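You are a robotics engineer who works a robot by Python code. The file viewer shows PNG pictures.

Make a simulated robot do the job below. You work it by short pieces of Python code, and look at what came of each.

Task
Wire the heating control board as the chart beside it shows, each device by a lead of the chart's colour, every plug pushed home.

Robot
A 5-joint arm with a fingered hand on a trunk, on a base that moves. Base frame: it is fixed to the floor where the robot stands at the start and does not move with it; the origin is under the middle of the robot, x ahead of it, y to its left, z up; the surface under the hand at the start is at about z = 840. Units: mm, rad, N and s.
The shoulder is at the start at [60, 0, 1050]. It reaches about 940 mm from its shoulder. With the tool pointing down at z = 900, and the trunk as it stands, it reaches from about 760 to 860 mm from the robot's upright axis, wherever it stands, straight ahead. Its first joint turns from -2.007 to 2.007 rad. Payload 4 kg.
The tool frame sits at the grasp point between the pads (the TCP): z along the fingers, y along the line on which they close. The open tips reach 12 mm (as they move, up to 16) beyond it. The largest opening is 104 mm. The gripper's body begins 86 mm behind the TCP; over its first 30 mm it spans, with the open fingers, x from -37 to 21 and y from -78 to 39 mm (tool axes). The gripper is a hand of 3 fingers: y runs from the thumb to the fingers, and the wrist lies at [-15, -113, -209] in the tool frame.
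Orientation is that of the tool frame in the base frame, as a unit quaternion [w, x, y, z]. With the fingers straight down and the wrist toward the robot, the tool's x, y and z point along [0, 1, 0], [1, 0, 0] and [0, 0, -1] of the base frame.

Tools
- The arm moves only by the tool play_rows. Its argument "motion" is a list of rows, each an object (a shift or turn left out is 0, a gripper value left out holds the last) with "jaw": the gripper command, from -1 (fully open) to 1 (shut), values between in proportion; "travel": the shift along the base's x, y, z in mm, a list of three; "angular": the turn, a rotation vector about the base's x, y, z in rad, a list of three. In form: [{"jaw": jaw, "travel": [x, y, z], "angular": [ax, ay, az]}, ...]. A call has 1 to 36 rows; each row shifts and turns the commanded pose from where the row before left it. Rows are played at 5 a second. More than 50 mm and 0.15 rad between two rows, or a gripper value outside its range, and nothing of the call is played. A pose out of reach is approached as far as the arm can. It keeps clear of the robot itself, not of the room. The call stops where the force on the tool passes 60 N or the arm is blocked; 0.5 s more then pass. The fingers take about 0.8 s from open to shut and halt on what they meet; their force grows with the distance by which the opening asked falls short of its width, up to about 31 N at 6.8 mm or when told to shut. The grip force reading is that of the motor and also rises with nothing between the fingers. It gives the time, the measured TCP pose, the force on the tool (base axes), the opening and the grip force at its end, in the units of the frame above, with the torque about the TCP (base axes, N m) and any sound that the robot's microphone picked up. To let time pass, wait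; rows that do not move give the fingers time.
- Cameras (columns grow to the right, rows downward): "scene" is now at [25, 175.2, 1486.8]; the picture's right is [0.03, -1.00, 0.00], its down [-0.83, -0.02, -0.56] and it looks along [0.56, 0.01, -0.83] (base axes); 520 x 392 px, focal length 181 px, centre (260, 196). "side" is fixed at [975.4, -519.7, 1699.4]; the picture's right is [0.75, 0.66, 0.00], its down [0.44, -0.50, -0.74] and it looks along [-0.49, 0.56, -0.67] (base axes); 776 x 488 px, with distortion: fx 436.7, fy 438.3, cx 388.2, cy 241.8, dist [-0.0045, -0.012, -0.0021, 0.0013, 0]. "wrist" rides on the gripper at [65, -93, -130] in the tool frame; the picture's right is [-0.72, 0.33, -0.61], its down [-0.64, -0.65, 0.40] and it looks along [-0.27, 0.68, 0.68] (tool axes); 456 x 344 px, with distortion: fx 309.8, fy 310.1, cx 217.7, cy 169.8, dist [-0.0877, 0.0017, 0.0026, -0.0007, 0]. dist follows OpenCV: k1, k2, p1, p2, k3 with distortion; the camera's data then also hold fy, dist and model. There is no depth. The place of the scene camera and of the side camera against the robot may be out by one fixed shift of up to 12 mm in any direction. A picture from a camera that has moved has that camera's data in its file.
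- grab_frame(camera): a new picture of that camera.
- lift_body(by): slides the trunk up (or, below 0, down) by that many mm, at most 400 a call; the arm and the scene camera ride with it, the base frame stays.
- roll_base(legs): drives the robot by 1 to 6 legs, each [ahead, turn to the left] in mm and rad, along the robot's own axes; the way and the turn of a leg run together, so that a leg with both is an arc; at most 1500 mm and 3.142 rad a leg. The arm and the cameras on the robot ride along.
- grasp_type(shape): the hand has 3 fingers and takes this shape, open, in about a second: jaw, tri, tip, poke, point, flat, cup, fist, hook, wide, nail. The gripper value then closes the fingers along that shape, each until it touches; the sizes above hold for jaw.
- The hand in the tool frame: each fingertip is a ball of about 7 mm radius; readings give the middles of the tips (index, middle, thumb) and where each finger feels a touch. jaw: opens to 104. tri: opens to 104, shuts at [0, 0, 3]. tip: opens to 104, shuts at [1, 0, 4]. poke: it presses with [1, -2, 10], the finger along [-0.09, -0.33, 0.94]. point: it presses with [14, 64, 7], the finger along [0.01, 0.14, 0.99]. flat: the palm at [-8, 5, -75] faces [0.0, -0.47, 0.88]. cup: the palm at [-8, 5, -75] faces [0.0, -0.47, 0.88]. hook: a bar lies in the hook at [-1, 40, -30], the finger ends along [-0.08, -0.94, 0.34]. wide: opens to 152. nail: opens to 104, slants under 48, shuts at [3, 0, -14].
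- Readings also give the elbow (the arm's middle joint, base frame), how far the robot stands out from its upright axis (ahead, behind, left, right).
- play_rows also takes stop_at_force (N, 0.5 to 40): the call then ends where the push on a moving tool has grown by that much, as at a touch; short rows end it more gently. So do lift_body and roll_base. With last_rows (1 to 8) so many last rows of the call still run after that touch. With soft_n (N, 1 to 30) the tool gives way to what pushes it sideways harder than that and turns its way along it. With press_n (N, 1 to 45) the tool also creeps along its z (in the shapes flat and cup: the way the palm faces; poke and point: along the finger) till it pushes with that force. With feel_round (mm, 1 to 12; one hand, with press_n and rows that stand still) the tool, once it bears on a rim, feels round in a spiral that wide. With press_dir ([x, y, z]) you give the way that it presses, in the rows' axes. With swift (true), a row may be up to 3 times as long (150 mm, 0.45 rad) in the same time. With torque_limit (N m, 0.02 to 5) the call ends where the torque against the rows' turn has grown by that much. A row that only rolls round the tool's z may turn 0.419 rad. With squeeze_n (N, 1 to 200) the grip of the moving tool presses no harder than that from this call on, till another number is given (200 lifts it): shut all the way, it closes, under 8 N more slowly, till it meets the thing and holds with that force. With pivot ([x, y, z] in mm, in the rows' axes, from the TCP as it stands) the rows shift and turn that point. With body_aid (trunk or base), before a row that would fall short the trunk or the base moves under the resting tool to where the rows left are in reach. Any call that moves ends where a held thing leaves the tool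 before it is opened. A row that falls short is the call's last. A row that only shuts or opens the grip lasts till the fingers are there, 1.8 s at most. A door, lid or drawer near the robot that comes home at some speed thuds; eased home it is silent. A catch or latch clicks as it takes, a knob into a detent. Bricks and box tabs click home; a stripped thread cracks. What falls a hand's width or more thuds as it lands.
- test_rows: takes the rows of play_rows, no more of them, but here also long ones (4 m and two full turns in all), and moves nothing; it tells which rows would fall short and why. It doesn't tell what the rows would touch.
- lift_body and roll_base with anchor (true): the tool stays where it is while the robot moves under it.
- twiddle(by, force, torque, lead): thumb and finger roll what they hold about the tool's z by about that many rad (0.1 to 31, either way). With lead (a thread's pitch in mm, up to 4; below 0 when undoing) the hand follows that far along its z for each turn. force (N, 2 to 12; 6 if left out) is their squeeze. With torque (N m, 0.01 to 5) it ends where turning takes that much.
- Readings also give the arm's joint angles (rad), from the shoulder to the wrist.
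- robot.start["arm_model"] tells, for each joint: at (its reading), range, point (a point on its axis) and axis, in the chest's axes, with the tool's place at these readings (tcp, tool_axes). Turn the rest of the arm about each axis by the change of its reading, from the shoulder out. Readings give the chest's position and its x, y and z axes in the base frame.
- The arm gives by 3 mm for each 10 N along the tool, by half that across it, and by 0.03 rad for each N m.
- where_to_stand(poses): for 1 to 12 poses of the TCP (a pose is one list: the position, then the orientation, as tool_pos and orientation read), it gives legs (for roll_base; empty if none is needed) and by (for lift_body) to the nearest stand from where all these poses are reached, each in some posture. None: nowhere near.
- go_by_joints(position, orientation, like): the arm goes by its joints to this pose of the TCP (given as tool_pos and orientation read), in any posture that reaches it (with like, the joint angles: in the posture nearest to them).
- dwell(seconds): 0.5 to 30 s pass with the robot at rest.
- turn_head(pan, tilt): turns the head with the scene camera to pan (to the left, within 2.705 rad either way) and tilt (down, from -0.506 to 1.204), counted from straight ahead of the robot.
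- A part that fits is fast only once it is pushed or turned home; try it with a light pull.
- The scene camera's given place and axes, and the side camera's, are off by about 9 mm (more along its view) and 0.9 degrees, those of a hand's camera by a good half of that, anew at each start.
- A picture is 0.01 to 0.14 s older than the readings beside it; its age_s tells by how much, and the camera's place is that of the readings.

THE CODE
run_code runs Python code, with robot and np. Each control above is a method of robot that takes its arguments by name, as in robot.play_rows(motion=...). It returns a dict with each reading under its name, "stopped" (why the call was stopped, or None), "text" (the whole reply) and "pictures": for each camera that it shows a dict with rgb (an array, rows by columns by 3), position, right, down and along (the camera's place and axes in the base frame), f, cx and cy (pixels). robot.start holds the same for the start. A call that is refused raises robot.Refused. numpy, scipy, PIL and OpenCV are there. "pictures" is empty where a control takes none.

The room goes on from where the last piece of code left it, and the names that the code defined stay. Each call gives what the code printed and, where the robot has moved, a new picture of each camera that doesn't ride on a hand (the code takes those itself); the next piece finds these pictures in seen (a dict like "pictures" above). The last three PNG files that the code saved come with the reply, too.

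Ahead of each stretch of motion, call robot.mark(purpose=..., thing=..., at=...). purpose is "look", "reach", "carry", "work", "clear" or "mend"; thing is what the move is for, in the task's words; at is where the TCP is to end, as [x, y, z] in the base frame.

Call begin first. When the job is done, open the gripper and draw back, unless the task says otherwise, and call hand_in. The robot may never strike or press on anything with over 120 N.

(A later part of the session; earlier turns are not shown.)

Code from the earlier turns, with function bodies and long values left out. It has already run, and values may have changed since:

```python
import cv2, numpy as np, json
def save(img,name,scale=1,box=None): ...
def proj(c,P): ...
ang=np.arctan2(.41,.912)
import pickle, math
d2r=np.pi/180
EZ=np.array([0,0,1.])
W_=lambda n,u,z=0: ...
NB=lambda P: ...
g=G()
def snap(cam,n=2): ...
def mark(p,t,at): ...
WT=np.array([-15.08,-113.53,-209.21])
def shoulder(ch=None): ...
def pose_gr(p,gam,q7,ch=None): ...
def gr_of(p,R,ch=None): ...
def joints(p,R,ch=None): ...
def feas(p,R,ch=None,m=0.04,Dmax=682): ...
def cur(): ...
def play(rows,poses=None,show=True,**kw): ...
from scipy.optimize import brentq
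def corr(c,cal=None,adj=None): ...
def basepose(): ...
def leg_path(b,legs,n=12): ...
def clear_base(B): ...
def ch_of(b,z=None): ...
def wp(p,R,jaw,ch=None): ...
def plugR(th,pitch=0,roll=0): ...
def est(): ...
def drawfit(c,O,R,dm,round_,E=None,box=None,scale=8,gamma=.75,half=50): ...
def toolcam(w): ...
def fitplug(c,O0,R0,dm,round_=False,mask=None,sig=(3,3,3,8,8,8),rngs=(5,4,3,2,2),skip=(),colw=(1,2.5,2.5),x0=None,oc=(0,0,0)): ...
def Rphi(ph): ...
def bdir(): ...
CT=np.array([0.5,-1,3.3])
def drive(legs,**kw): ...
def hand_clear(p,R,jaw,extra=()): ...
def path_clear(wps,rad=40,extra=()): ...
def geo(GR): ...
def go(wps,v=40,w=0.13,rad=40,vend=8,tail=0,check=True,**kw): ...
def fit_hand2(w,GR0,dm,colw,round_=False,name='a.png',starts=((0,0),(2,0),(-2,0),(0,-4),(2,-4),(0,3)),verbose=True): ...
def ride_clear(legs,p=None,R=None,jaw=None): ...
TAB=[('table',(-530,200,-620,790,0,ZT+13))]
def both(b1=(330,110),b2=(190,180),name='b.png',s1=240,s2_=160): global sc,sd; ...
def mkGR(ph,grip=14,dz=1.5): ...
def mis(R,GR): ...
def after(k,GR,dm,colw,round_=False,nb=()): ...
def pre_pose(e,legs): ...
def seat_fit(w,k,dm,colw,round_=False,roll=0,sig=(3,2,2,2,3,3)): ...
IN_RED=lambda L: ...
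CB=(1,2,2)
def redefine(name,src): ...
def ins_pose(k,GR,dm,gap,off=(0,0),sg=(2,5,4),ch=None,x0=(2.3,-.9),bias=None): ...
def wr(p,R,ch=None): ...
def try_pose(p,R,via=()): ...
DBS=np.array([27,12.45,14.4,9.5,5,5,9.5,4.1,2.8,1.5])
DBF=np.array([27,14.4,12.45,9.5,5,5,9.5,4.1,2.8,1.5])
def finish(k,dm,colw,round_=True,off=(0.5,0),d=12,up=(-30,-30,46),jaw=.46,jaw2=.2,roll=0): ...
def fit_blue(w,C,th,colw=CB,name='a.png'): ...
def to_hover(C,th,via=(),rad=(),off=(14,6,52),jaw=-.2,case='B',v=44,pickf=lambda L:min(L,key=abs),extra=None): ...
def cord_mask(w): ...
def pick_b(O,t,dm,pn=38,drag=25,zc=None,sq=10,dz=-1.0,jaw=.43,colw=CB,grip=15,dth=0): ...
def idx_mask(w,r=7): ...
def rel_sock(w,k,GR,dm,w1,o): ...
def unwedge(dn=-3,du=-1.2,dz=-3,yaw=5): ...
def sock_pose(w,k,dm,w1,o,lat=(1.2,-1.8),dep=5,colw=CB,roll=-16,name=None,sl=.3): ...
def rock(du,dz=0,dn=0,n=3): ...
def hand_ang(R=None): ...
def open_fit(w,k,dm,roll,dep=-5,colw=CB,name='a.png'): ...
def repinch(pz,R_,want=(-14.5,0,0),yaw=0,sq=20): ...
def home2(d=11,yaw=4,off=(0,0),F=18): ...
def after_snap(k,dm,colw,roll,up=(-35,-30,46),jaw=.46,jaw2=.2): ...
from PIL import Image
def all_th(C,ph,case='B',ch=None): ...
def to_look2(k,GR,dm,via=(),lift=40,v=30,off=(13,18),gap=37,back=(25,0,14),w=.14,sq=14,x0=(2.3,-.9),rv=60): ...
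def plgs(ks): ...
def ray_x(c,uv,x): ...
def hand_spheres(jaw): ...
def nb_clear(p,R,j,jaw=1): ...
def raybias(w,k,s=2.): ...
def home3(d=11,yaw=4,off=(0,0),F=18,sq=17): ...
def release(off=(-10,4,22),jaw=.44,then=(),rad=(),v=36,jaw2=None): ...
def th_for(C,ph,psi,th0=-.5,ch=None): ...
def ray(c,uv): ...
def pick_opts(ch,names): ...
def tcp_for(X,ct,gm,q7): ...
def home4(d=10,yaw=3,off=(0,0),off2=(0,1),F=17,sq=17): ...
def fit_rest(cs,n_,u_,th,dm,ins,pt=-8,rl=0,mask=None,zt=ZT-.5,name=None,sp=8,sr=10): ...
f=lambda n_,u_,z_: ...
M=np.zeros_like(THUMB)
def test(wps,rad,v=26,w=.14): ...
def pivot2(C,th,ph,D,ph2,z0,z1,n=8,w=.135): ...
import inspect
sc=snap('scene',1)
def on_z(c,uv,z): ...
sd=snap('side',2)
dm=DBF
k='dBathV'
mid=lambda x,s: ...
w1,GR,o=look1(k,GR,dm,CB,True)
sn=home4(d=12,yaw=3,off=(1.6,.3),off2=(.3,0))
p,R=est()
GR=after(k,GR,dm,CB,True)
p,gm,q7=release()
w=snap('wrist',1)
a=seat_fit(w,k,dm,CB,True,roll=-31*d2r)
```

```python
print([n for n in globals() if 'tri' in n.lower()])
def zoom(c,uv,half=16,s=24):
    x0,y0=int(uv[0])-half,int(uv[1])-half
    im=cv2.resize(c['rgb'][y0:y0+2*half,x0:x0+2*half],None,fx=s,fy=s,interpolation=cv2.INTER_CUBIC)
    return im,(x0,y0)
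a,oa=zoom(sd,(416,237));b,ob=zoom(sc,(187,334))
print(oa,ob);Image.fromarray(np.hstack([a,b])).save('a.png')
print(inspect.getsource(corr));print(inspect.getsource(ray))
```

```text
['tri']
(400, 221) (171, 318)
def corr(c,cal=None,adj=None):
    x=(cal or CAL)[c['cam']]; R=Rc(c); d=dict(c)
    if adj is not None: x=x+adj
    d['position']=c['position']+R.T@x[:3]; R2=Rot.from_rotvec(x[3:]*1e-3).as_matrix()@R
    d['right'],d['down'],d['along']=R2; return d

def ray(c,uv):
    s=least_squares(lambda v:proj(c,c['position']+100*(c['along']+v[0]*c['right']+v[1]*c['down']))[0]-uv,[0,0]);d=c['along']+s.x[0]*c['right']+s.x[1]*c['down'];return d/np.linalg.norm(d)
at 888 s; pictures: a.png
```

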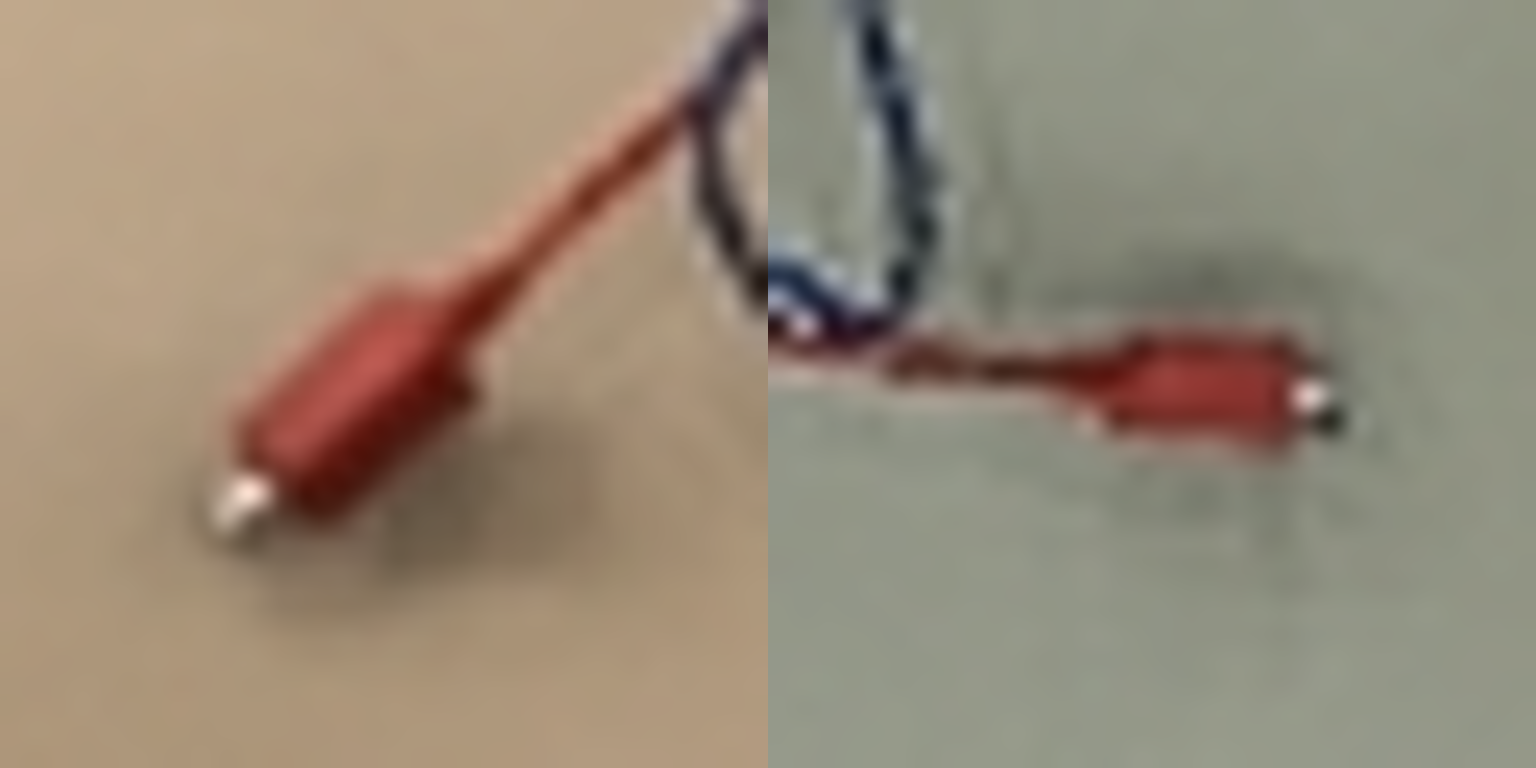

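```python
def tri2(u1,u2):
    c1,c2=corr(sd),corr(sc);d1,d2=ray(c1,u1),ray(c2,u2)
    A=np.c_[d1,-d2];s=np.linalg.lstsq(A,c2['position']-c1['position'],rcond=None)[0]
    P1,P2=c1['position']+d1*s[0],c2['position']+d2*s[1];return NB((P1+P2)/2).round(1),round(np.linalg.norm(P1-P2),1)
fa=lambda x,y:(oa[0]+x/24-.5,oa[1]+y/24-.5);fb=lambda x,y:(ob[0]+(x-768)/24-.5,ob[1]+y/24-.5)
print('pin',tri2(fa(232,520),fb(1325,410)))
print('body',tri2(fa(355,405),fb(1205,390)))
print('boot',tri2(fa(500,290),fb(1050,372)))
# curve matching of the red cord and the blue one beside it
SA=lambda x,y:(390+x/900*140-.5,150+y/900*140-.5);SB=lambda x,y:(90+(x-900)/900*120-.5,240+y/900*120-.5)
def curve(A,B,n=12):
    A=np.array([SA(*a) for a in A]);B=np.array([SB(*b) for b in B])
    dens=lambda P,m:np.array([np.interp(np.linspace(0,len(P)-1,m),range(len(P)),P[:,i]) for i in (0,1)]).T
    Bd=dens(B,60);c1,c2=corr(sd),corr(sc);D2=np.array([ray(c2,b) for b in Bd]);out=[]
    for a in dens(A,n):
        d1=ray(c1,a);nn=np.cross(d1,D2);ds=np.abs(nn@(c2['position']-c1['position']))/np.linalg.norm(nn,axis=1);i=ds.argmin();out.append(tri2(a,Bd[i]))
    return out
for x in curve([(200,527),(250,485),(330,422),(400,372),(470,338),(530,305),(565,270)],[(1605,702),(1540,695),(1480,680),(1400,645),(1310,622),(1220,635),(1130,665),(1103,700)],7): print('red',x)
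for x in curve([(450,570),(390,586),(320,572),(270,535),(253,490),(285,447),(350,410),(430,370),(500,310),(580,250)],[(1400,480),(1480,510),(1520,530),(1545,590),(1555,660),(1540,688),(1490,662),(1400,650),(1330,645),(1250,615),(1190,560),(1140,500)],10): print('blue',x)
```

```text
pin (array([467.2,  46. , 844.8]), np.float64(2.2))
body (array([479.1,  57.7, 856.6]), np.float64(2.1))
boot (array([493.7,  73.8, 865.7]), np.float64(0.2))
red (array([494.6,  74.8, 869.5]), np.float64(0.8))
red (array([512.8,  93.9, 883.5]), np.float64(1.6))
red (array([541.2, 114.3, 909.9]), np.float64(2.3))
red (array([568.5, 133.3, 930.9]), np.float64(0.5))
red (array([594.5, 158.4, 937. ]), np.float64(0.6))
red (array([616.6, 198.8, 932. ]), np.float64(0.8))
red (array([627.5, 228.5, 932.8]), np.float64(0.9))
blue (array([606.8,  87.5, 861.8]), np.float64(0.1))
blue (array([575.1, 145.4, 793.6]), np.float64(0.4))
blue (array([544.5, 117.9, 818.2]), np.float64(0.3))
blue (array([525.2,  82.9, 865.7]), np.float64(0.5))
blue (array([517.1,  74.5, 897. ]), np.float64(0.4))
blue (array([525.7,  95. , 907.3]), np.float64(0.8))
blue (array([558.4,  51.7, 969. ]), np.float64(0.5))
blue (array([586.8,  70.3, 982.3]), np.float64(1.4))
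blue (array([605.4, 169.2, 947.5]), np.float64(0.4))
blue (array([635.3, 173.4, 983.4]), np.float64(0.1))
at 888 s; pictures: none, as the robot has not moved
```

```python
def tilt_pose(C,th,pt,ph,ps):
    Rp=plugR(th,pt,ps);R=Rp@Rphi(ph).T;return C-R@CT,R
def tilt_sols(C,th,pt,ph,ch=None):
    f=lambda ps:gr_of(*tilt_pose(C,th,pt,ph,ps),ch)[2];xs=np.linspace(-1.5,1.5,61);v=[f(x) for x in xs]
    return [brentq(f,xs[i],xs[i+1]) for i in range(60) if v[i]*v[i+1]<0]
thr,ptr=-134*d2r,-30*d2r;Cr=W_(479,57.7,856.6)-plugR(thr,ptr)[:,0]*2
for phd in (-40,-20,0,20,30,40):
    for ps in tilt_sols(Cr,thr,ptr,phd*d2r):
        pp,RR=tilt_pose(Cr,thr,ptr,phd*d2r,ps);q=joints(pp,RR)[0]
        print(phd,'roll %.1f'%(ps/d2r),feas(pp,RR),None if q is None else q.round(2),'y',NB(RR[:,1]).round(2),hand_clear(pp,RR,.45,TAB),'cam',NB(pp+RR@np.array([69,-103,-141])).round())
def wire(c,O,R,dm,uv0,s=24,half=16):
    im,o_=zoom(c,uv0,half,s);im=im.copy();cc=corr(c)
    V=np.array([[x,y,z] for x in (0,-dm[0]) for y in (-dm[1]/2,dm[1]/2) for z in (-dm[2]/2,dm[2]/2)])
    U=(proj(cc,O+V@R.T)+.5-np.array(o_))*s
    for i in range(8):
        for j in range(i):
            if bin(i^j).count('1')==1:
                # visible if one of the adjoining faces looks at the camera
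                m=(V[i]+V[j])/2;vis=False
                for ax in range(3):
                    if V[i][ax]==V[j][ax]:
                        nrm=np.zeros(3);nrm[ax]=1 if (V[i][ax]>0 or (ax==0 and V[i][0]==0)) else -1
                        vis|=(R@nrm)@(cc['position']-O-R@m)>0
                if vis: cv2.line(im,tuple(U[i].astype(int)),tuple(U[j].astype(int)),(0,255,0),1)
    return im
rows=[]
for c_,uv0 in ((sd,(416,237)),(sc,(187,334))):
    rows.append(np.hstack([wire(c_,W_(479,57.7,856.6)+plugR(thr,ptr)[:,0]*13.5,plugR(thr,ptr,rl*d2r),DBF,uv0,s=14,half=12) for rl in (-40,-20,0,20,40)]))
Image.fromarray(np.vstack(rows)).save('a.png')
```

```text
-40 roll -38.8 True [-1.81  1.45  2.   -1.37  1.94] y [ 0.78 -0.32 -0.54] (-20.7, 'table', array([ -8.,  16., -88.])) cam [404. -44. 997.]
-20 roll -34.0 True [-1.8   1.25  2.07 -0.99  1.69] y [ 0.79 -0.38 -0.48] (-8.0, 'table', array([-12.,  29., -28.])) cam [ 427.   -3. 1029.]
0 roll -33.6 True [-1.79  1.11  2.02 -0.52  1.47] y [ 0.79 -0.38 -0.48] (-7.3, 'table', array([ 2., 23., -6.])) cam [ 456.   42. 1045.]
20 roll -37.0 True [-1.79  1.07  1.85 -0.03  1.25] y [ 0.78 -0.34 -0.52] (-7.3, 'table', array([ 2., 23., -6.])) cam [ 486.   85. 1045.]
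30 roll -40.2 True [-1.79  1.09  1.73  0.21  1.12] y [ 0.77 -0.3  -0.56] (-7.3, 'table', array([ 2., 23., -6.])) cam [ 498.  106. 1040.]
40 roll -44.7 True [-1.79  1.13  1.59  0.44  0.98] y [ 0.76 -0.24 -0.61] (-7.5, 'table', array([  2.,  25., -10.])) cam [ 508.  125. 1033.]
at 888 s; pictures: a.png
```

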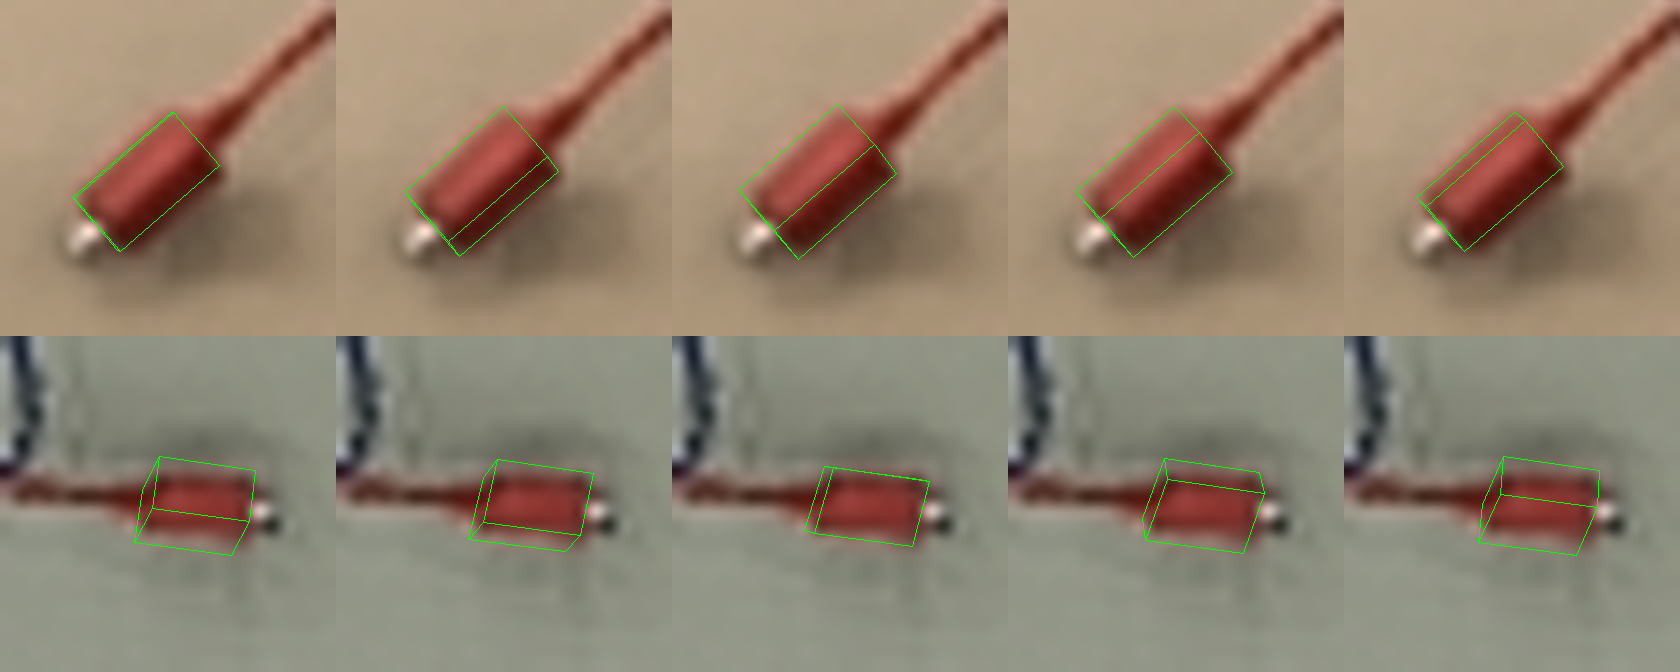

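```python
print(basepose(),NB(shoulder()))
```

```text
[  97.983 -228.355   -1.105] [ 124.918 -281.969 1293.3  ]
at 888 s; pictures: none, as the robot has not moved
```

```python
def chS(n,u,h=-63,z=1293.3): return (W_(n-60*math.cos(h*d2r),u-60*math.sin(h*d2r),z),h*d2r+ang)
Gs=mkGR(35*d2r,15.5,1.)
def best_pick(ch,maxyaw=0):
    out=[]
    for phd in range(-30,41,5):
        for ps in tilt_sols(Cr,thr+maxyaw*d2r,ptr,phd*d2r,ch):
            pp,RR=tilt_pose(Cr,thr+maxyaw*d2r,ptr,phd*d2r,ps);r_=np.linalg.norm((pp+RR@WT-shoulder(ch))[:2])
            if feas(pp,RR,ch) and r_>=235 and hand_clear(pp,RR,.42,TAB)[0]>-11: out.append((round(ps/d2r),phd,int(r_)))
    return out
for S in [(125,-282),(80,-190),(35,-102),(-10,-13),(60,-50),(60,20),(20,60),(60,100),(0,150)]:
    ch=chS(*S);p_,R_=ins_pose('dPump',Gs,DBF,-10,(0,0),sg=(60,2,2),ch=ch);q,D=joints(p_,R_,ch)
    print(S,'ins roll',mis(R_,Gs).round(0),'D %.0f'%D,None if q is None else q.round(2),nb_clear(p_,R_,'dBathV')[0],hand_clear(p_,R_,1)[:2],'\n     pick',best_pick(ch))
```

```text
(125, -282) ins roll [-32.   1.   3.] D 525 [-1.49  0.79  1.65  0.2  -1.59] 28.5 (6.2, 'dev') 
     pick [(-36, -30, 285), (-35, -25, 295), (-34, -20, 306), (-34, -15, 318), (-33, -10, 331), (-33, -5, 346), (-34, 0, 361), (-34, 5, 377), (-35, 10, 394), (-36, 15, 411), (-37, 20, 429), (-38, 25, 447), (-40, 30, 466), (-42, 35, 484), (-45, 40, 502)]
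(80, -190) ins roll [-37.   1.   3.] D 546 [-1.33  0.83  1.56  0.27 -1.77] 26.3 (6.3, 'dev') 
     pick [(-24, -30, 263), (-24, -25, 273), (-24, -20, 285), (-25, -15, 297), (-25, -10, 311), (-26, -5, 326), (-27, 0, 342), (-28, 5, 359), (-30, 10, 376), (-32, 15, 394), (-34, 20, 413), (-36, 25, 432), (-39, 30, 451), (-42, 35, 471), (-45, 40, 490)]
(35, -102) ins roll [-41.   1.   3.] D 578 [-1.19  0.91  1.4   0.35 -1.93] 23.3 (6.3, 'dev') 
     pick [(-12, -30, 260), (-13, -25, 270), (-14, -20, 282), (-15, -15, 294), (-17, -10, 309), (-18, -5, 324), (-20, 0, 341), (-22, 5, 359), (-25, 10, 377), (-27, 15, 397), (-30, 20, 417), (-33, 25, 438), (-37, 30, 458), (-41, 35, 479), (-45, 40, 500)]
(-10, -13) ins roll [-45.   1.   3.] D 621 [-1.06  1.04  1.16  0.47 -2.07] 19.3 (6.3, 'dev') 
     pick [(2, -30, 273), (0, -25, 283), (-2, -20, 294), (-5, -15, 306), (-7, -10, 321), (-10, -5, 337), (-13, 0, 355), (-16, 5, 374), (-19, 10, 394), (-22, 15, 415), (-26, 20, 437), (-30, 25, 460), (-35, 30, 483), (-40, 35, 506), (-45, 40, 529)]
(60, -50) ins roll [-44.   1.   3.] D 551 [-1.11  0.85  1.54  0.29 -2.01] 20.9 (6.3, 'dev') 
     pick [(-8, -20, 238), (-10, -15, 251), (-12, -10, 265), (-14, -5, 281), (-16, 0, 298), (-19, 5, 316), (-22, 10, 336), (-25, 15, 356), (-28, 20, 377), (-32, 25, 399), (-36, 30, 420), (-40, 35, 442), (-45, 40, 464)]
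(60, 20) ins roll [-47.   1.   3.] D 553 [-1.01  0.86  1.53  0.28 -2.13] 17.6 (6.3, 'dev') 
     pick [(-3, -10, 242), (-6, -5, 259), (-10, 0, 277), (-13, 5, 296), (-17, 10, 317), (-20, 15, 339), (-25, 20, 361), (-29, 25, 385), (-34, 30, 409), (-40, 35, 433), (-46, 40, 457)]
(20, 60) ins roll [-48.   1.   3.] D 597 [-0.96  0.97  1.3   0.39 -2.19] 16.1 (6.3, 'dev') 
     pick [(11, -25, 237), (8, -20, 247), (5, -15, 259), (2, -10, 273), (-2, -5, 290), (-5, 0, 308), (-9, 5, 328), (-13, 10, 349), (-18, 15, 372), (-22, 20, 396), (-27, 25, 421), (-33, 30, 447), (-39, 35, 472), (-46, 40, 498)]
(60, 100) ins roll [-50.   1.   3.] D 564 [-0.89  0.89  1.48  0.29 -2.26] 14.1 (6.3, 'dev') 
     pick [(4, -5, 241), (0, 0, 260), (-4, 5, 280), (-9, 10, 302), (-14, 15, 326), (-19, 20, 352), (-25, 25, 379), (-31, 30, 406), (-38, 35, 435), (-46, 40, 463)]
(0, 150) ins roll [-52.   1.   3.] D 632 [-0.84  1.08  1.09  0.48 -2.32] 12.1 (6.3, 'dev') 
     pick [(28, -25, 253), (23, -20, 260), (19, -15, 270), (14, -10, 283), (10, -5, 299), (5, 0, 317), (0, 5, 338), (-5, 10, 360), (-10, 15, 385), (-16, 20, 412), (-23, 25, 440), (-30, 30, 470), (-38, 35, 501), (-46, 40, 532)]
at 888 s; pictures: none, as the robot has not moved
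```

```python
print('other table leg',on_z(corr(sd),(95,217),0))
legs=[[-290,0]];b1=leg_path(basepose(),legs,1)[-1];ch1=ch_of(b1);print(b1,NB(shoulder(ch1)).round(),clear_base(leg_path(basepose(),legs)).min())
ph=-14*d2r;ps=tilt_sols(Cr,thr,ptr,ph,ch1)[0];pp,RR=tilt_pose(Cr,thr,ptr,ph,ps);print('roll',ps/d2r,joints(pp,RR,ch1),hand_clear(pp,RR,.42,TAB))
hv=pp-RR@np.array([14,6,46]);gm1,q71,_=gr_of(hv,RR,ch1);e=(hv,gm1,q71,.2);print('hover',NB(hv).round(),gm1,q71,hand_clear(hv,pose_gr(hv,gm1,q71,ch1),.2,TAB),'cam',NB(hv+RR@np.array([69,-103,-141])).round(),'wrist',NB(hv+RR@WT).round())
e0=pre_pose(e,legs);print('pre',NB(e0[0]).round())
p,R=est();gm,q7,_=gr_of(p,R);print(gm,q7)
mid=lambda x,s:(x,gm*(1-s)+e[1]*s,q7*(1-s)+e[2]*s,.2)
wps=[mid(W_(640,-90,1090),.12),mid(W_(600,-200,1010),.55),e0];rad=[60,60,10]
print(path_clear(wps,rad,TAB),test(wps,rad,v=30))
print(ride_clear(legs,e0[0],pose_gr(e0[0],e0[1],e0[2]),.2))
```

```text
other table leg [-1655.7   603.9     0. ]
[-32.204  30.781  -1.105] [  -5.  -23. 1293.] 14.82362969656279
roll -6.324526658783092 (array([-1.189,  1.25 ,  2.07 , -1.07 ,  1.099]), 418.88650883874277) (-4.9, 'table', array([ 1., 20.,  3.]))
hover [449.  27. 883.] 2.2518402454313446 1.0369577900293747 (19.0, 'table', array([ 1., 26.,  3.])) cam [ 350.   48. 1042.] wrist [ 271.  -27. 1033.]
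pre [ 579. -232.  883.]
2.5689344103030707 -1.5147146043588002
(19.0, 'table', array([ 1., 26.,  3.])) (23, 'every row is in reach', [[-1.18, 0.9, 2.29, -0.87, 0.51], [-1.13, 1.18, 2.21, -1.14, 1.04]])
((194.1, 'board', array([ 1., 26.,  3.])), array([449.,  27., 883.]))
at 888 s; pictures: scene, side
```

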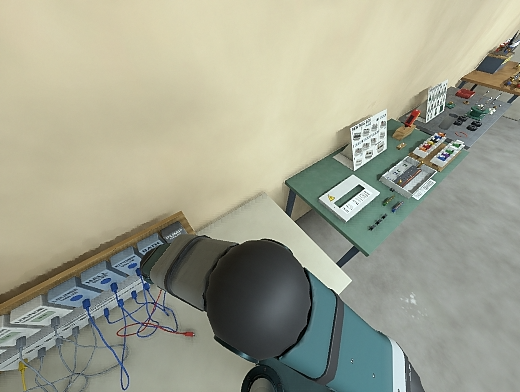

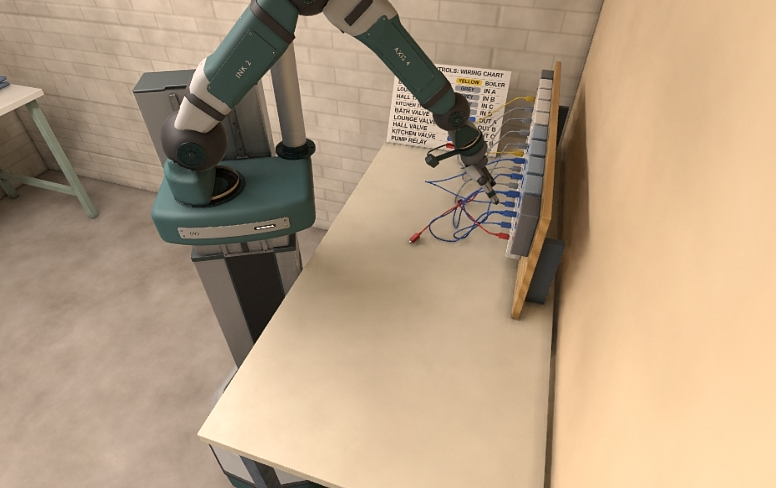

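```python
g.thing='red lead';g.inside=IN_RED
e0=(e0[0]+EZ*8,)+e0[1:];wps[-1]=e0
mark('reach',g.thing,pp)
go(wps,v=30,w=.145,rad=rad,vend=8)
drive(legs)
w=snap('wrist',2);save(w['rgb'],'b.png',2)
```

```text
t 893.5 stop: None | tcp nuz [ 578.6 -230.1  891.7] F nuz [-0.8  0.1  0.7] w 42.2 gf 0.1 | base [  97.8 -228.5 1293.3] -63.3 q [-1.134  1.152  2.236 -1.136  1.037]
   >> joints allow a turn about the tool's z of: [0.0, 0.0]
   err nuz [-0.6  2.3  0.5] rot [ 0.11 -0.04  0.07]
t 895.5 stop: None | tcp nuz [446.5  29.9 891.3] F nuz [0.3 0.1 0.4] w 42.2 gf 0.1 | base [ -31.9   27.4 1292.6] -62.9 q [-1.133  1.154  2.234 -1.136  1.035]
at 896 s; pictures: scene, side, b.png
```

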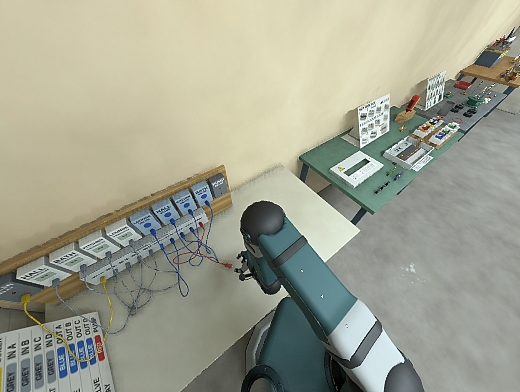

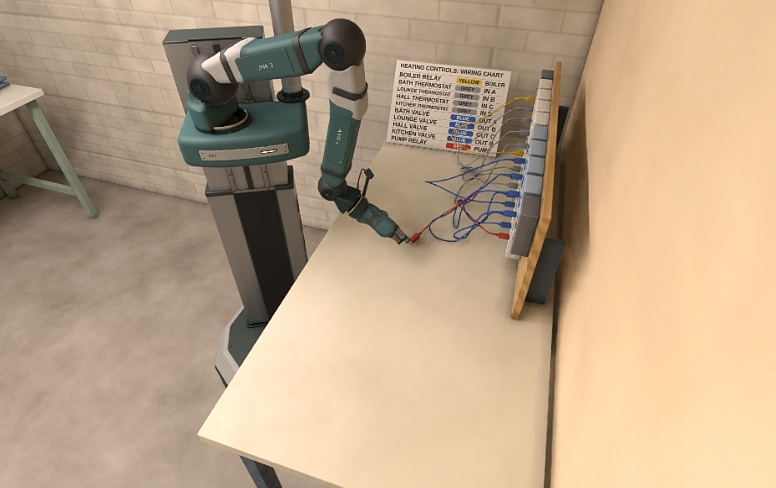

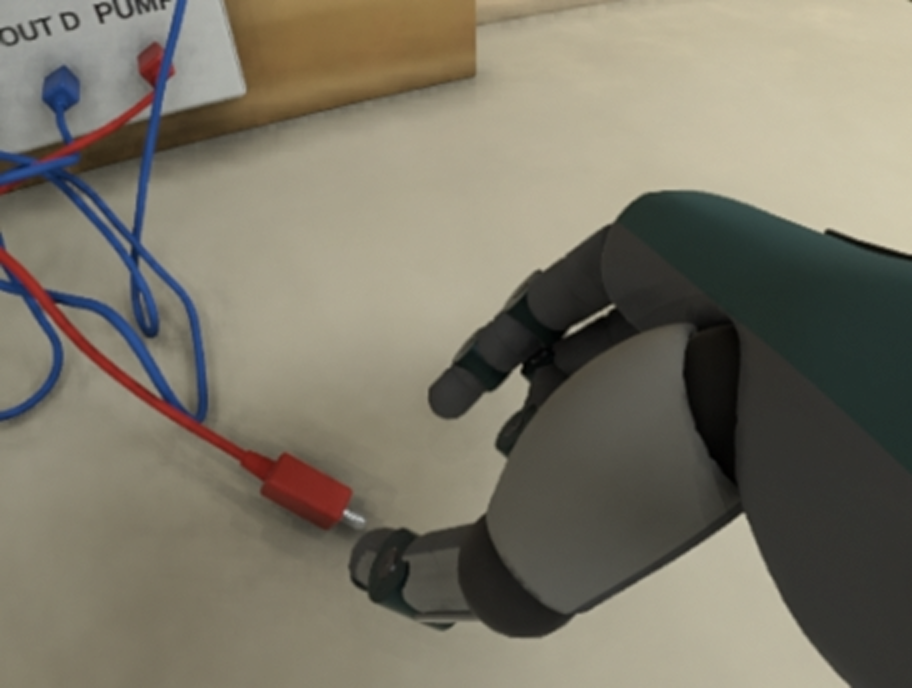

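```python
sd=snap('side',3)
ims=[]
for d_,nm in ((DBS,'side'),(DBF,'flat')):
    print(nm);O,Rp,im=fit_rest([corr(w)],479,58,-134,d_,IN_RED,pt=-28,mask=M,sr=10,sp=8);ims.append(im)
Image.fromarray(np.vstack(ims)).save('a.png')
def tri3(c1,u1,c2,u2):
    c1,c2=corr(c1),corr(c2);d1,d2=ray(c1,u1),ray(c2,u2)
    s=np.linalg.lstsq(np.c_[d1,-d2],c2['position']-c1['position'],rcond=None)[0]
    P1,P2=c1['position']+d1*s[0],c2['position']+d2*s[1];return NB(P1).round(1),round(np.linalg.norm(P1-P2),1)
print('body',tri3(w,(306/2-.25,491/2-.25),sd,fa(355,405)),'boot',tri3(w,(245/2-.25,459/2-.25),sd,fa(500,290)),'pin',tri3(w,(364/2-.25,524/2-.25),sd,fa(232,520)))
```

```text
side
front [470.6  53.7 846.8] rear [486.4  71.3 859.8] th,pitch,roll,dz [-131.9  -29.     0.1   -0.1] rms 0.14 n 84
flat
front [470.7  53.7 846.6] rear [487.   71.3 858.9] th,pitch,roll,dz [-132.8  -27.1    9.9   -0. ] rms 0.20 n 85
body (array([479. ,  62.4, 852.8]), np.float64(0.2)) boot (array([493.2,  78.1, 862.3]), np.float64(0.4)) pin (array([465.4,  47.6, 841.6]), np.float64(2.8))
at 896 s; pictures: a.png
```

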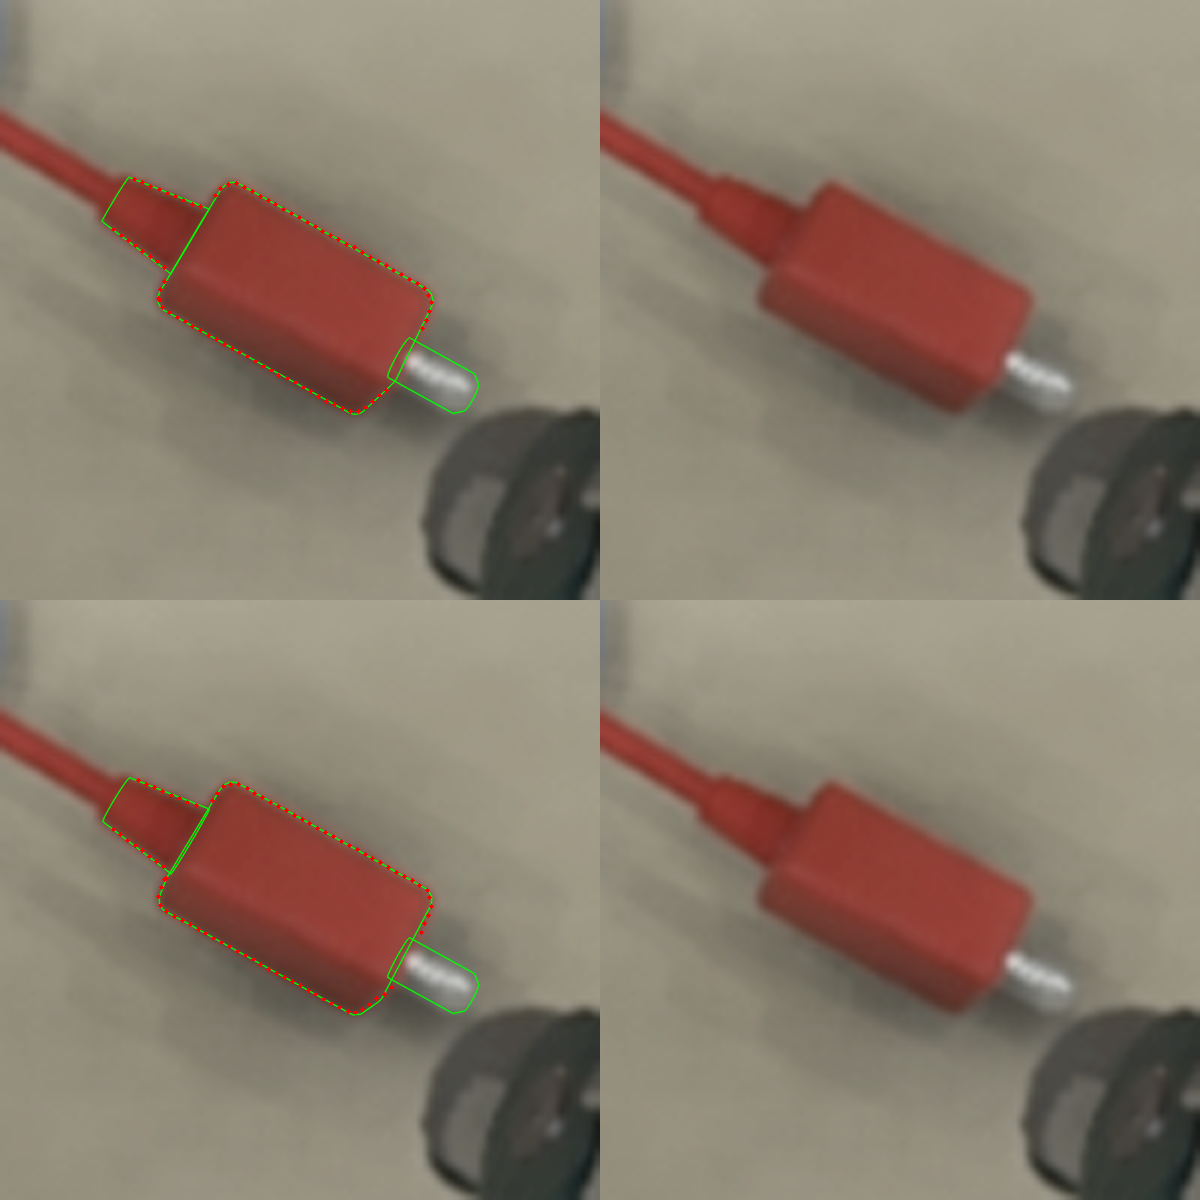

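```python
dm=DBS;thr,ptr=-131.9*d2r,-29*d2r;Rp=plugR(thr,ptr,0)
Cr=W_(470.6,53.7,846.8)-Rp[:,0]*15.3+Rp[:,2]*.8
ph=-15*d2r;ps=tilt_sols(Cr,thr,ptr,ph)[0];pp,RR=tilt_pose(Cr,thr,ptr,ph,ps);print('roll',ps/d2r,NB(Cr).round(1),joints(pp,RR),hand_clear(pp,RR,.42,TAB))
e=wp(pp,RR,.42);e0=wp(pp-RR@np.array([0,0,17]),RR,.38)
g.cmd=None;mark('reach',g.thing,pp)
go([e0,e],v=15,rad=12,vend=4)
w=snap('wrist',1);save(w['rgb'],'b.png',2)
c=corr(w);O,R_,inf=fitplug(c,W_(470.6,53.7,846.8),Rp,dm,True,M,sig=(2,2,2,4,4,4),skip=(2,),colw=CB,rngs=(5,4,3,2,2))
Image.fromarray(drawfit(c,O,R_,dm,True,inf['E'])).save('a.png');print(inf['x'].round(1),inf['rms'])
p,R=cur();print('pinch in plug',(R_.T@(p+R@CT-O)).round(1))
```

```text
roll -5.209749523384954 [479.3  63.4 854.9] (array([-1.198,  1.26 ,  2.065, -1.087,  1.084]), 420.15446563099897) (-7.0, 'table', array([ 1., 20.,  3.]))
t 897.6 stop: None | tcp nuz [479.9  57.5 857.8] F nuz [-0.1 -0.6 -0.4] w 29.2 gf 0.0 | base [ -33.7   27.4 1292.3] -62.9 q [-1.192  1.26   2.059 -1.082  1.08 ]
   >> joints allow a turn about the tool's z of: [0.0, 0.0]
   err nuz [ 1.4 -3.1  0.9] rot [-0.06 -0.15 -0.18]
[ 0.4 -1.2  0.   0.1  0.1  0. ] 0.13729254601900304
pinch in plug [-15.    4.3   2.2]
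at 898 s; pictures: scene, side, b.png, a.png
```

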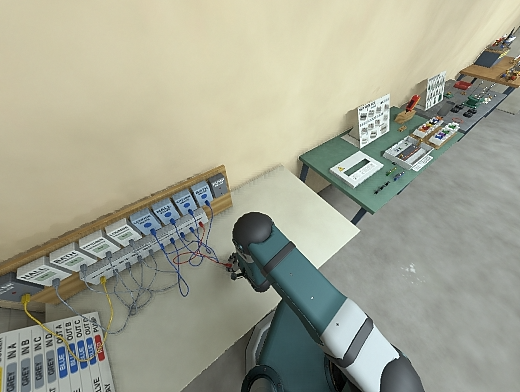

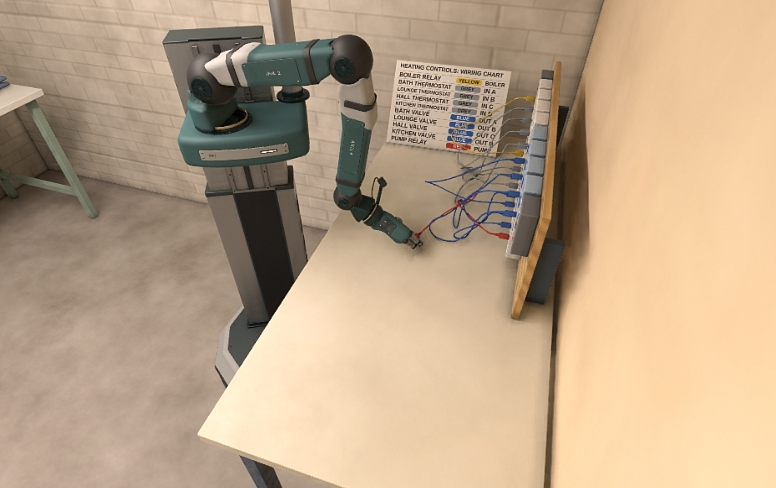

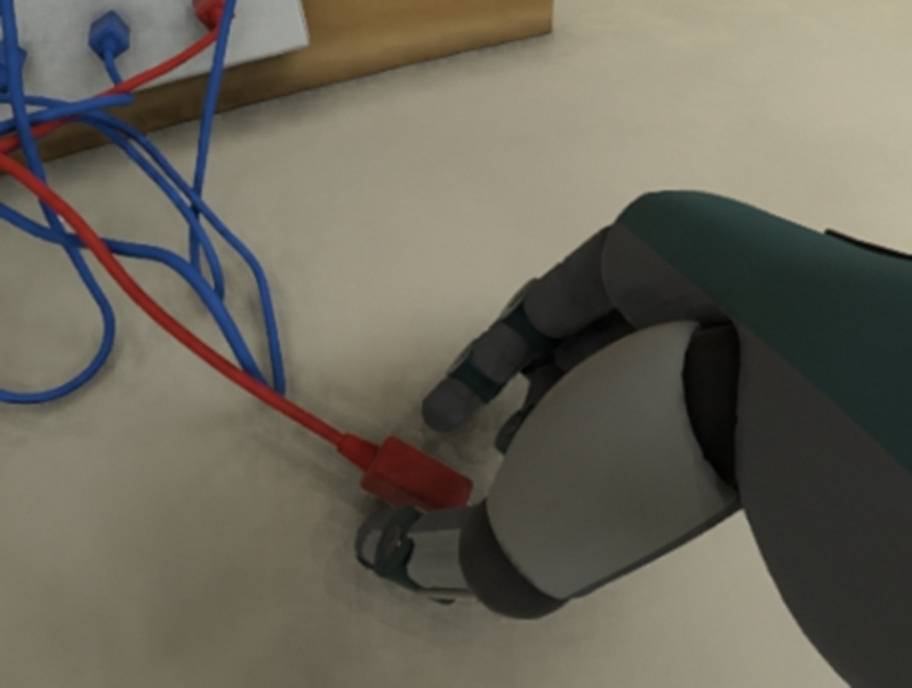

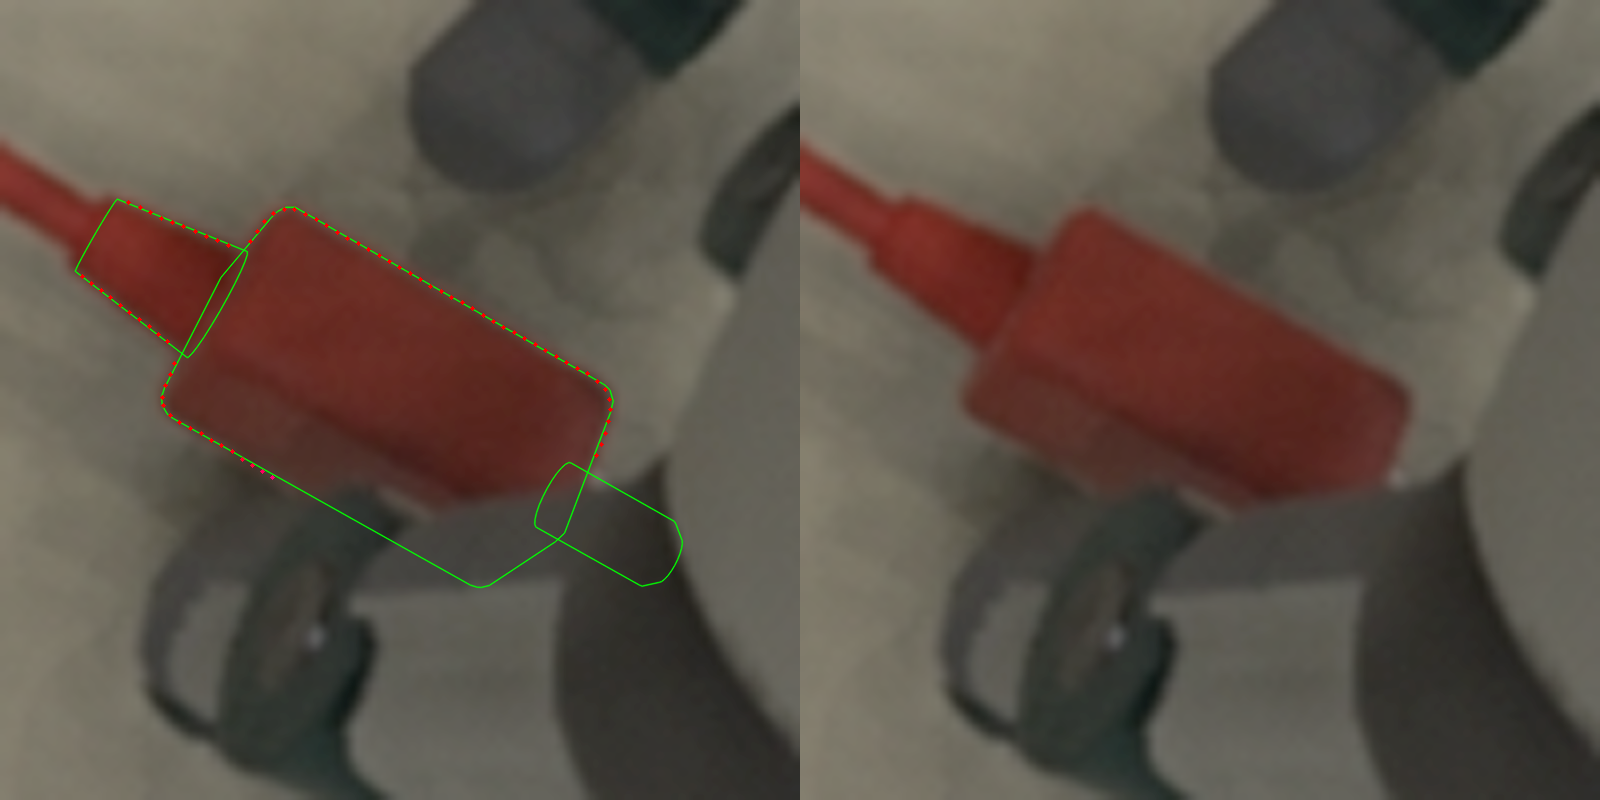

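```python
ct=toolcam(w);G0=mkGR(ph,15.3,1.)
Ot,Rt,inf=fitplug(ct,G0[0]+np.array([0,-2,0]),G0[1],dm,True,M,sig=(3,3,3,5,5,5),skip=(2,),colw=CB,rngs=(6,5,4,3,2,2))
dp=Rt.T@(CT-Ot);print('pinch in plug (tool fit)',dp.round(1),'rms',round(inf['rms'],2),'phi',geo((Ot,Rt))/d2r)
p,R=cur();sh=R@Rt@(np.array([-15.4,0,1.0])-dp);print('shift',NB(sh).round(1))
if np.linalg.norm(sh)<7:
    g.cmd=None;gm,q7,_=gr_of(p,R)
    go([(p+sh,gm,q7,.44)],v=6,vend=4)
    play([{'jaw':1}],squeeze_n=11)
    w=snap('wrist',1);GR=fit_hand2(w,mkGR(ph,15.5,1),dm,CB,True)
```

```text
pinch in plug (tool fit) [-15.5   3.5   1.4] rms 0.14 phi -15.157817101255887
shift [-2.5  2.4 -0.4]
t 898.2 stop: None | tcp nuz [478.6  60.4 856.9] F nuz [ 0.   0.5 -0.3] w 29.5 gf 0.1 | base [ -33.7   27.5 1292.3] -62.9 q [-1.196  1.264  2.061 -1.087  1.084]
   >> joints allow a turn about the tool's z of: [0.0, 0.0]
   err nuz [ 1.3  0.5 -0.5] rot [ 0.21  0.14 -0.18]
t 899.9 stop: None | tcp nuz [478.5  60.3 856.7] F nuz [-0.6  1.3  0.6] w 9.5 gf 11.2 | base [ -33.6   27.5 1292.3] -62.9 q [-1.196  1.264  2.061 -1.087  1.084]
   >> mean force: [0.12, -0.02, 0.12] | touch: [[1.6, 7.8, 3.8], -, [0.1, -5.1, 3.2]] | joints allow a turn about the tool's z of: [0.0, 0.0]
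pinch in plug [-15.2  -0.2  -1.5] phi -14.0 yaw -0.8 roll 0.0 rms 0.12 n 71 scores [np.float64(0.91), np.float64(0.91), np.float64(0.9), np.float64(0.9), np.float64(0.89), np.float64(0.89)] tips [[-23.0, 0.3, -4.0], [-23.0, 0.3, -4.0], [-23.0, 0.5, -3.8]]
at 900 s; pictures: scene, side, a.png
```

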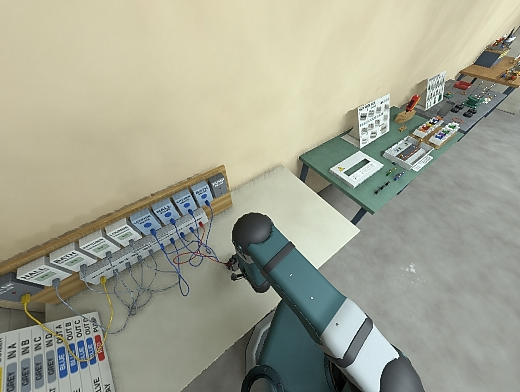

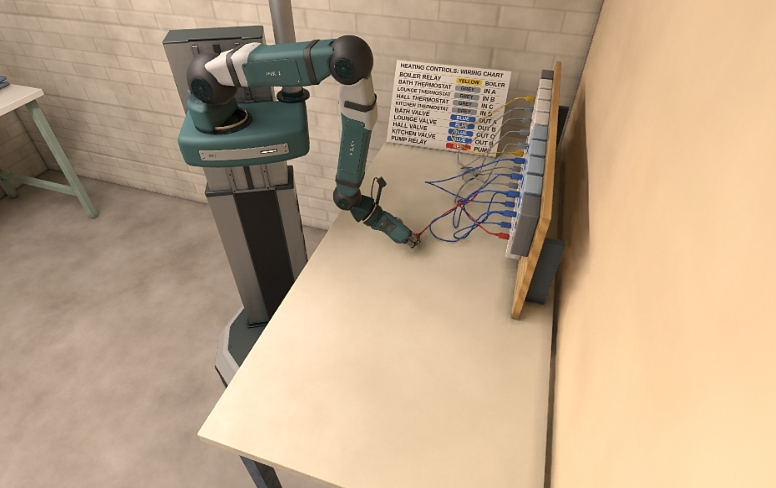

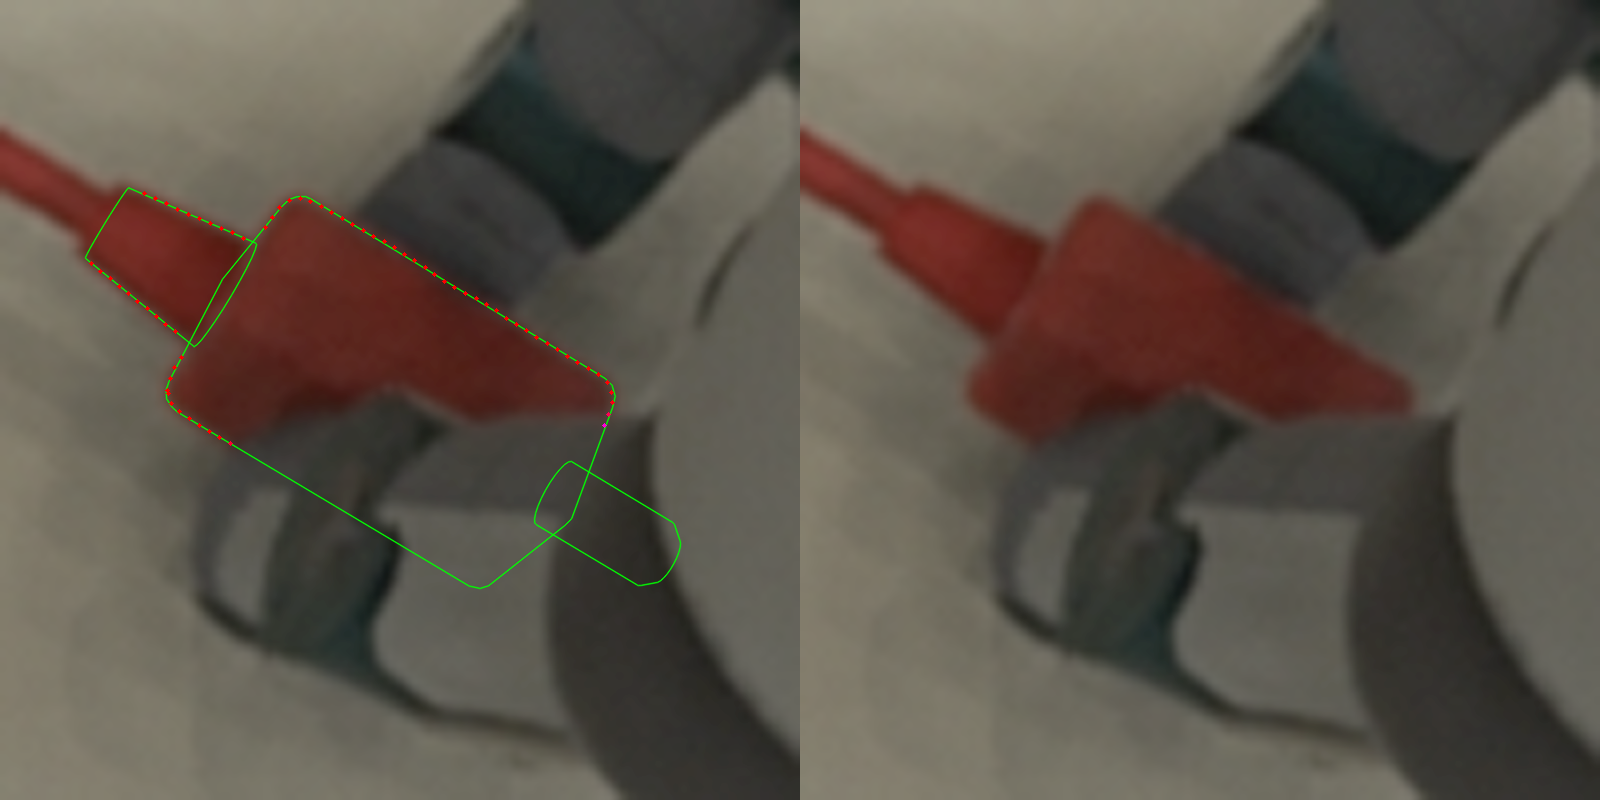

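```python
p,R=cur();g.cmd=None;C0=p+R@CT;print(NB(C0).round(1))
wps=[];ph0=-14*d2r
for s in np.linspace(0,1,9)[1:]:
    th=thr+(-76*d2r-thr)*s;f=ph0+(39*d2r-ph0)*s
    Cs=C0+W_(20*s+26*s*s,-95*s+10*s*s,.6*min(1,3*s))
    sol=tilt_sols(Cs,th,ptr,f);ps=min(sol,key=abs);pp,RR=tilt_pose(Cs,th,ptr,f,ps);wps.append(wp(pp,RR,1))
    print(round(s,2),NB(Cs).round(),'th %.0f phi %.0f roll %.0f'%(th/d2r,f/d2r,ps/d2r),joints(pp,RR)[0].round(2),hand_clear(pp,RR,1,TAB)[:2])
print(test(wps,40,v=20,w=.13))
```

```text
[479.3  63.1 854.8]
0.12 [482.  51. 855.] th -125 phi -7 roll -1 [-1.18  1.22  2.06 -0.99  0.9 ] (-6.9, 'table')
0.25 [486.  40. 855.] th -118 phi -1 roll 2 [-1.16  1.19  2.05 -0.93  0.73] (-7.2, 'table')
0.38 [490.  29. 855.] th -111 phi 6 roll 5 [-1.14  1.16  2.04 -0.87  0.57] (-7.4, 'table')
0.5 [496.  18. 855.] th -104 phi 12 roll 6 [-1.13  1.15  2.02 -0.81  0.41] (-7.6, 'table')
0.62 [502.   8. 855.] th -97 phi 19 roll 7 [-1.12  1.13  1.99 -0.76  0.25] (-7.6, 'table')
0.75 [509.  -3. 855.] th -90 phi 26 roll 7 [-1.11  1.12  1.96 -0.7   0.09] (-7.6, 'table')
0.88 [517. -12. 855.] th -83 phi 32 roll 6 [-1.1   1.12  1.93 -0.65 -0.08] (-7.4, 'table')
1.0 [525. -22. 855.] th -76 phi 39 roll 5 [-1.1   1.12  1.9  -0.62 -0.26] (-7.1, 'table')
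(11, 'every row is in reach', [[-1.1, 1.12, 1.94, -0.66, -0.06], [-1.1, 1.12, 1.9, -0.62, -0.26]])
at 900 s; pictures: scene, side
```

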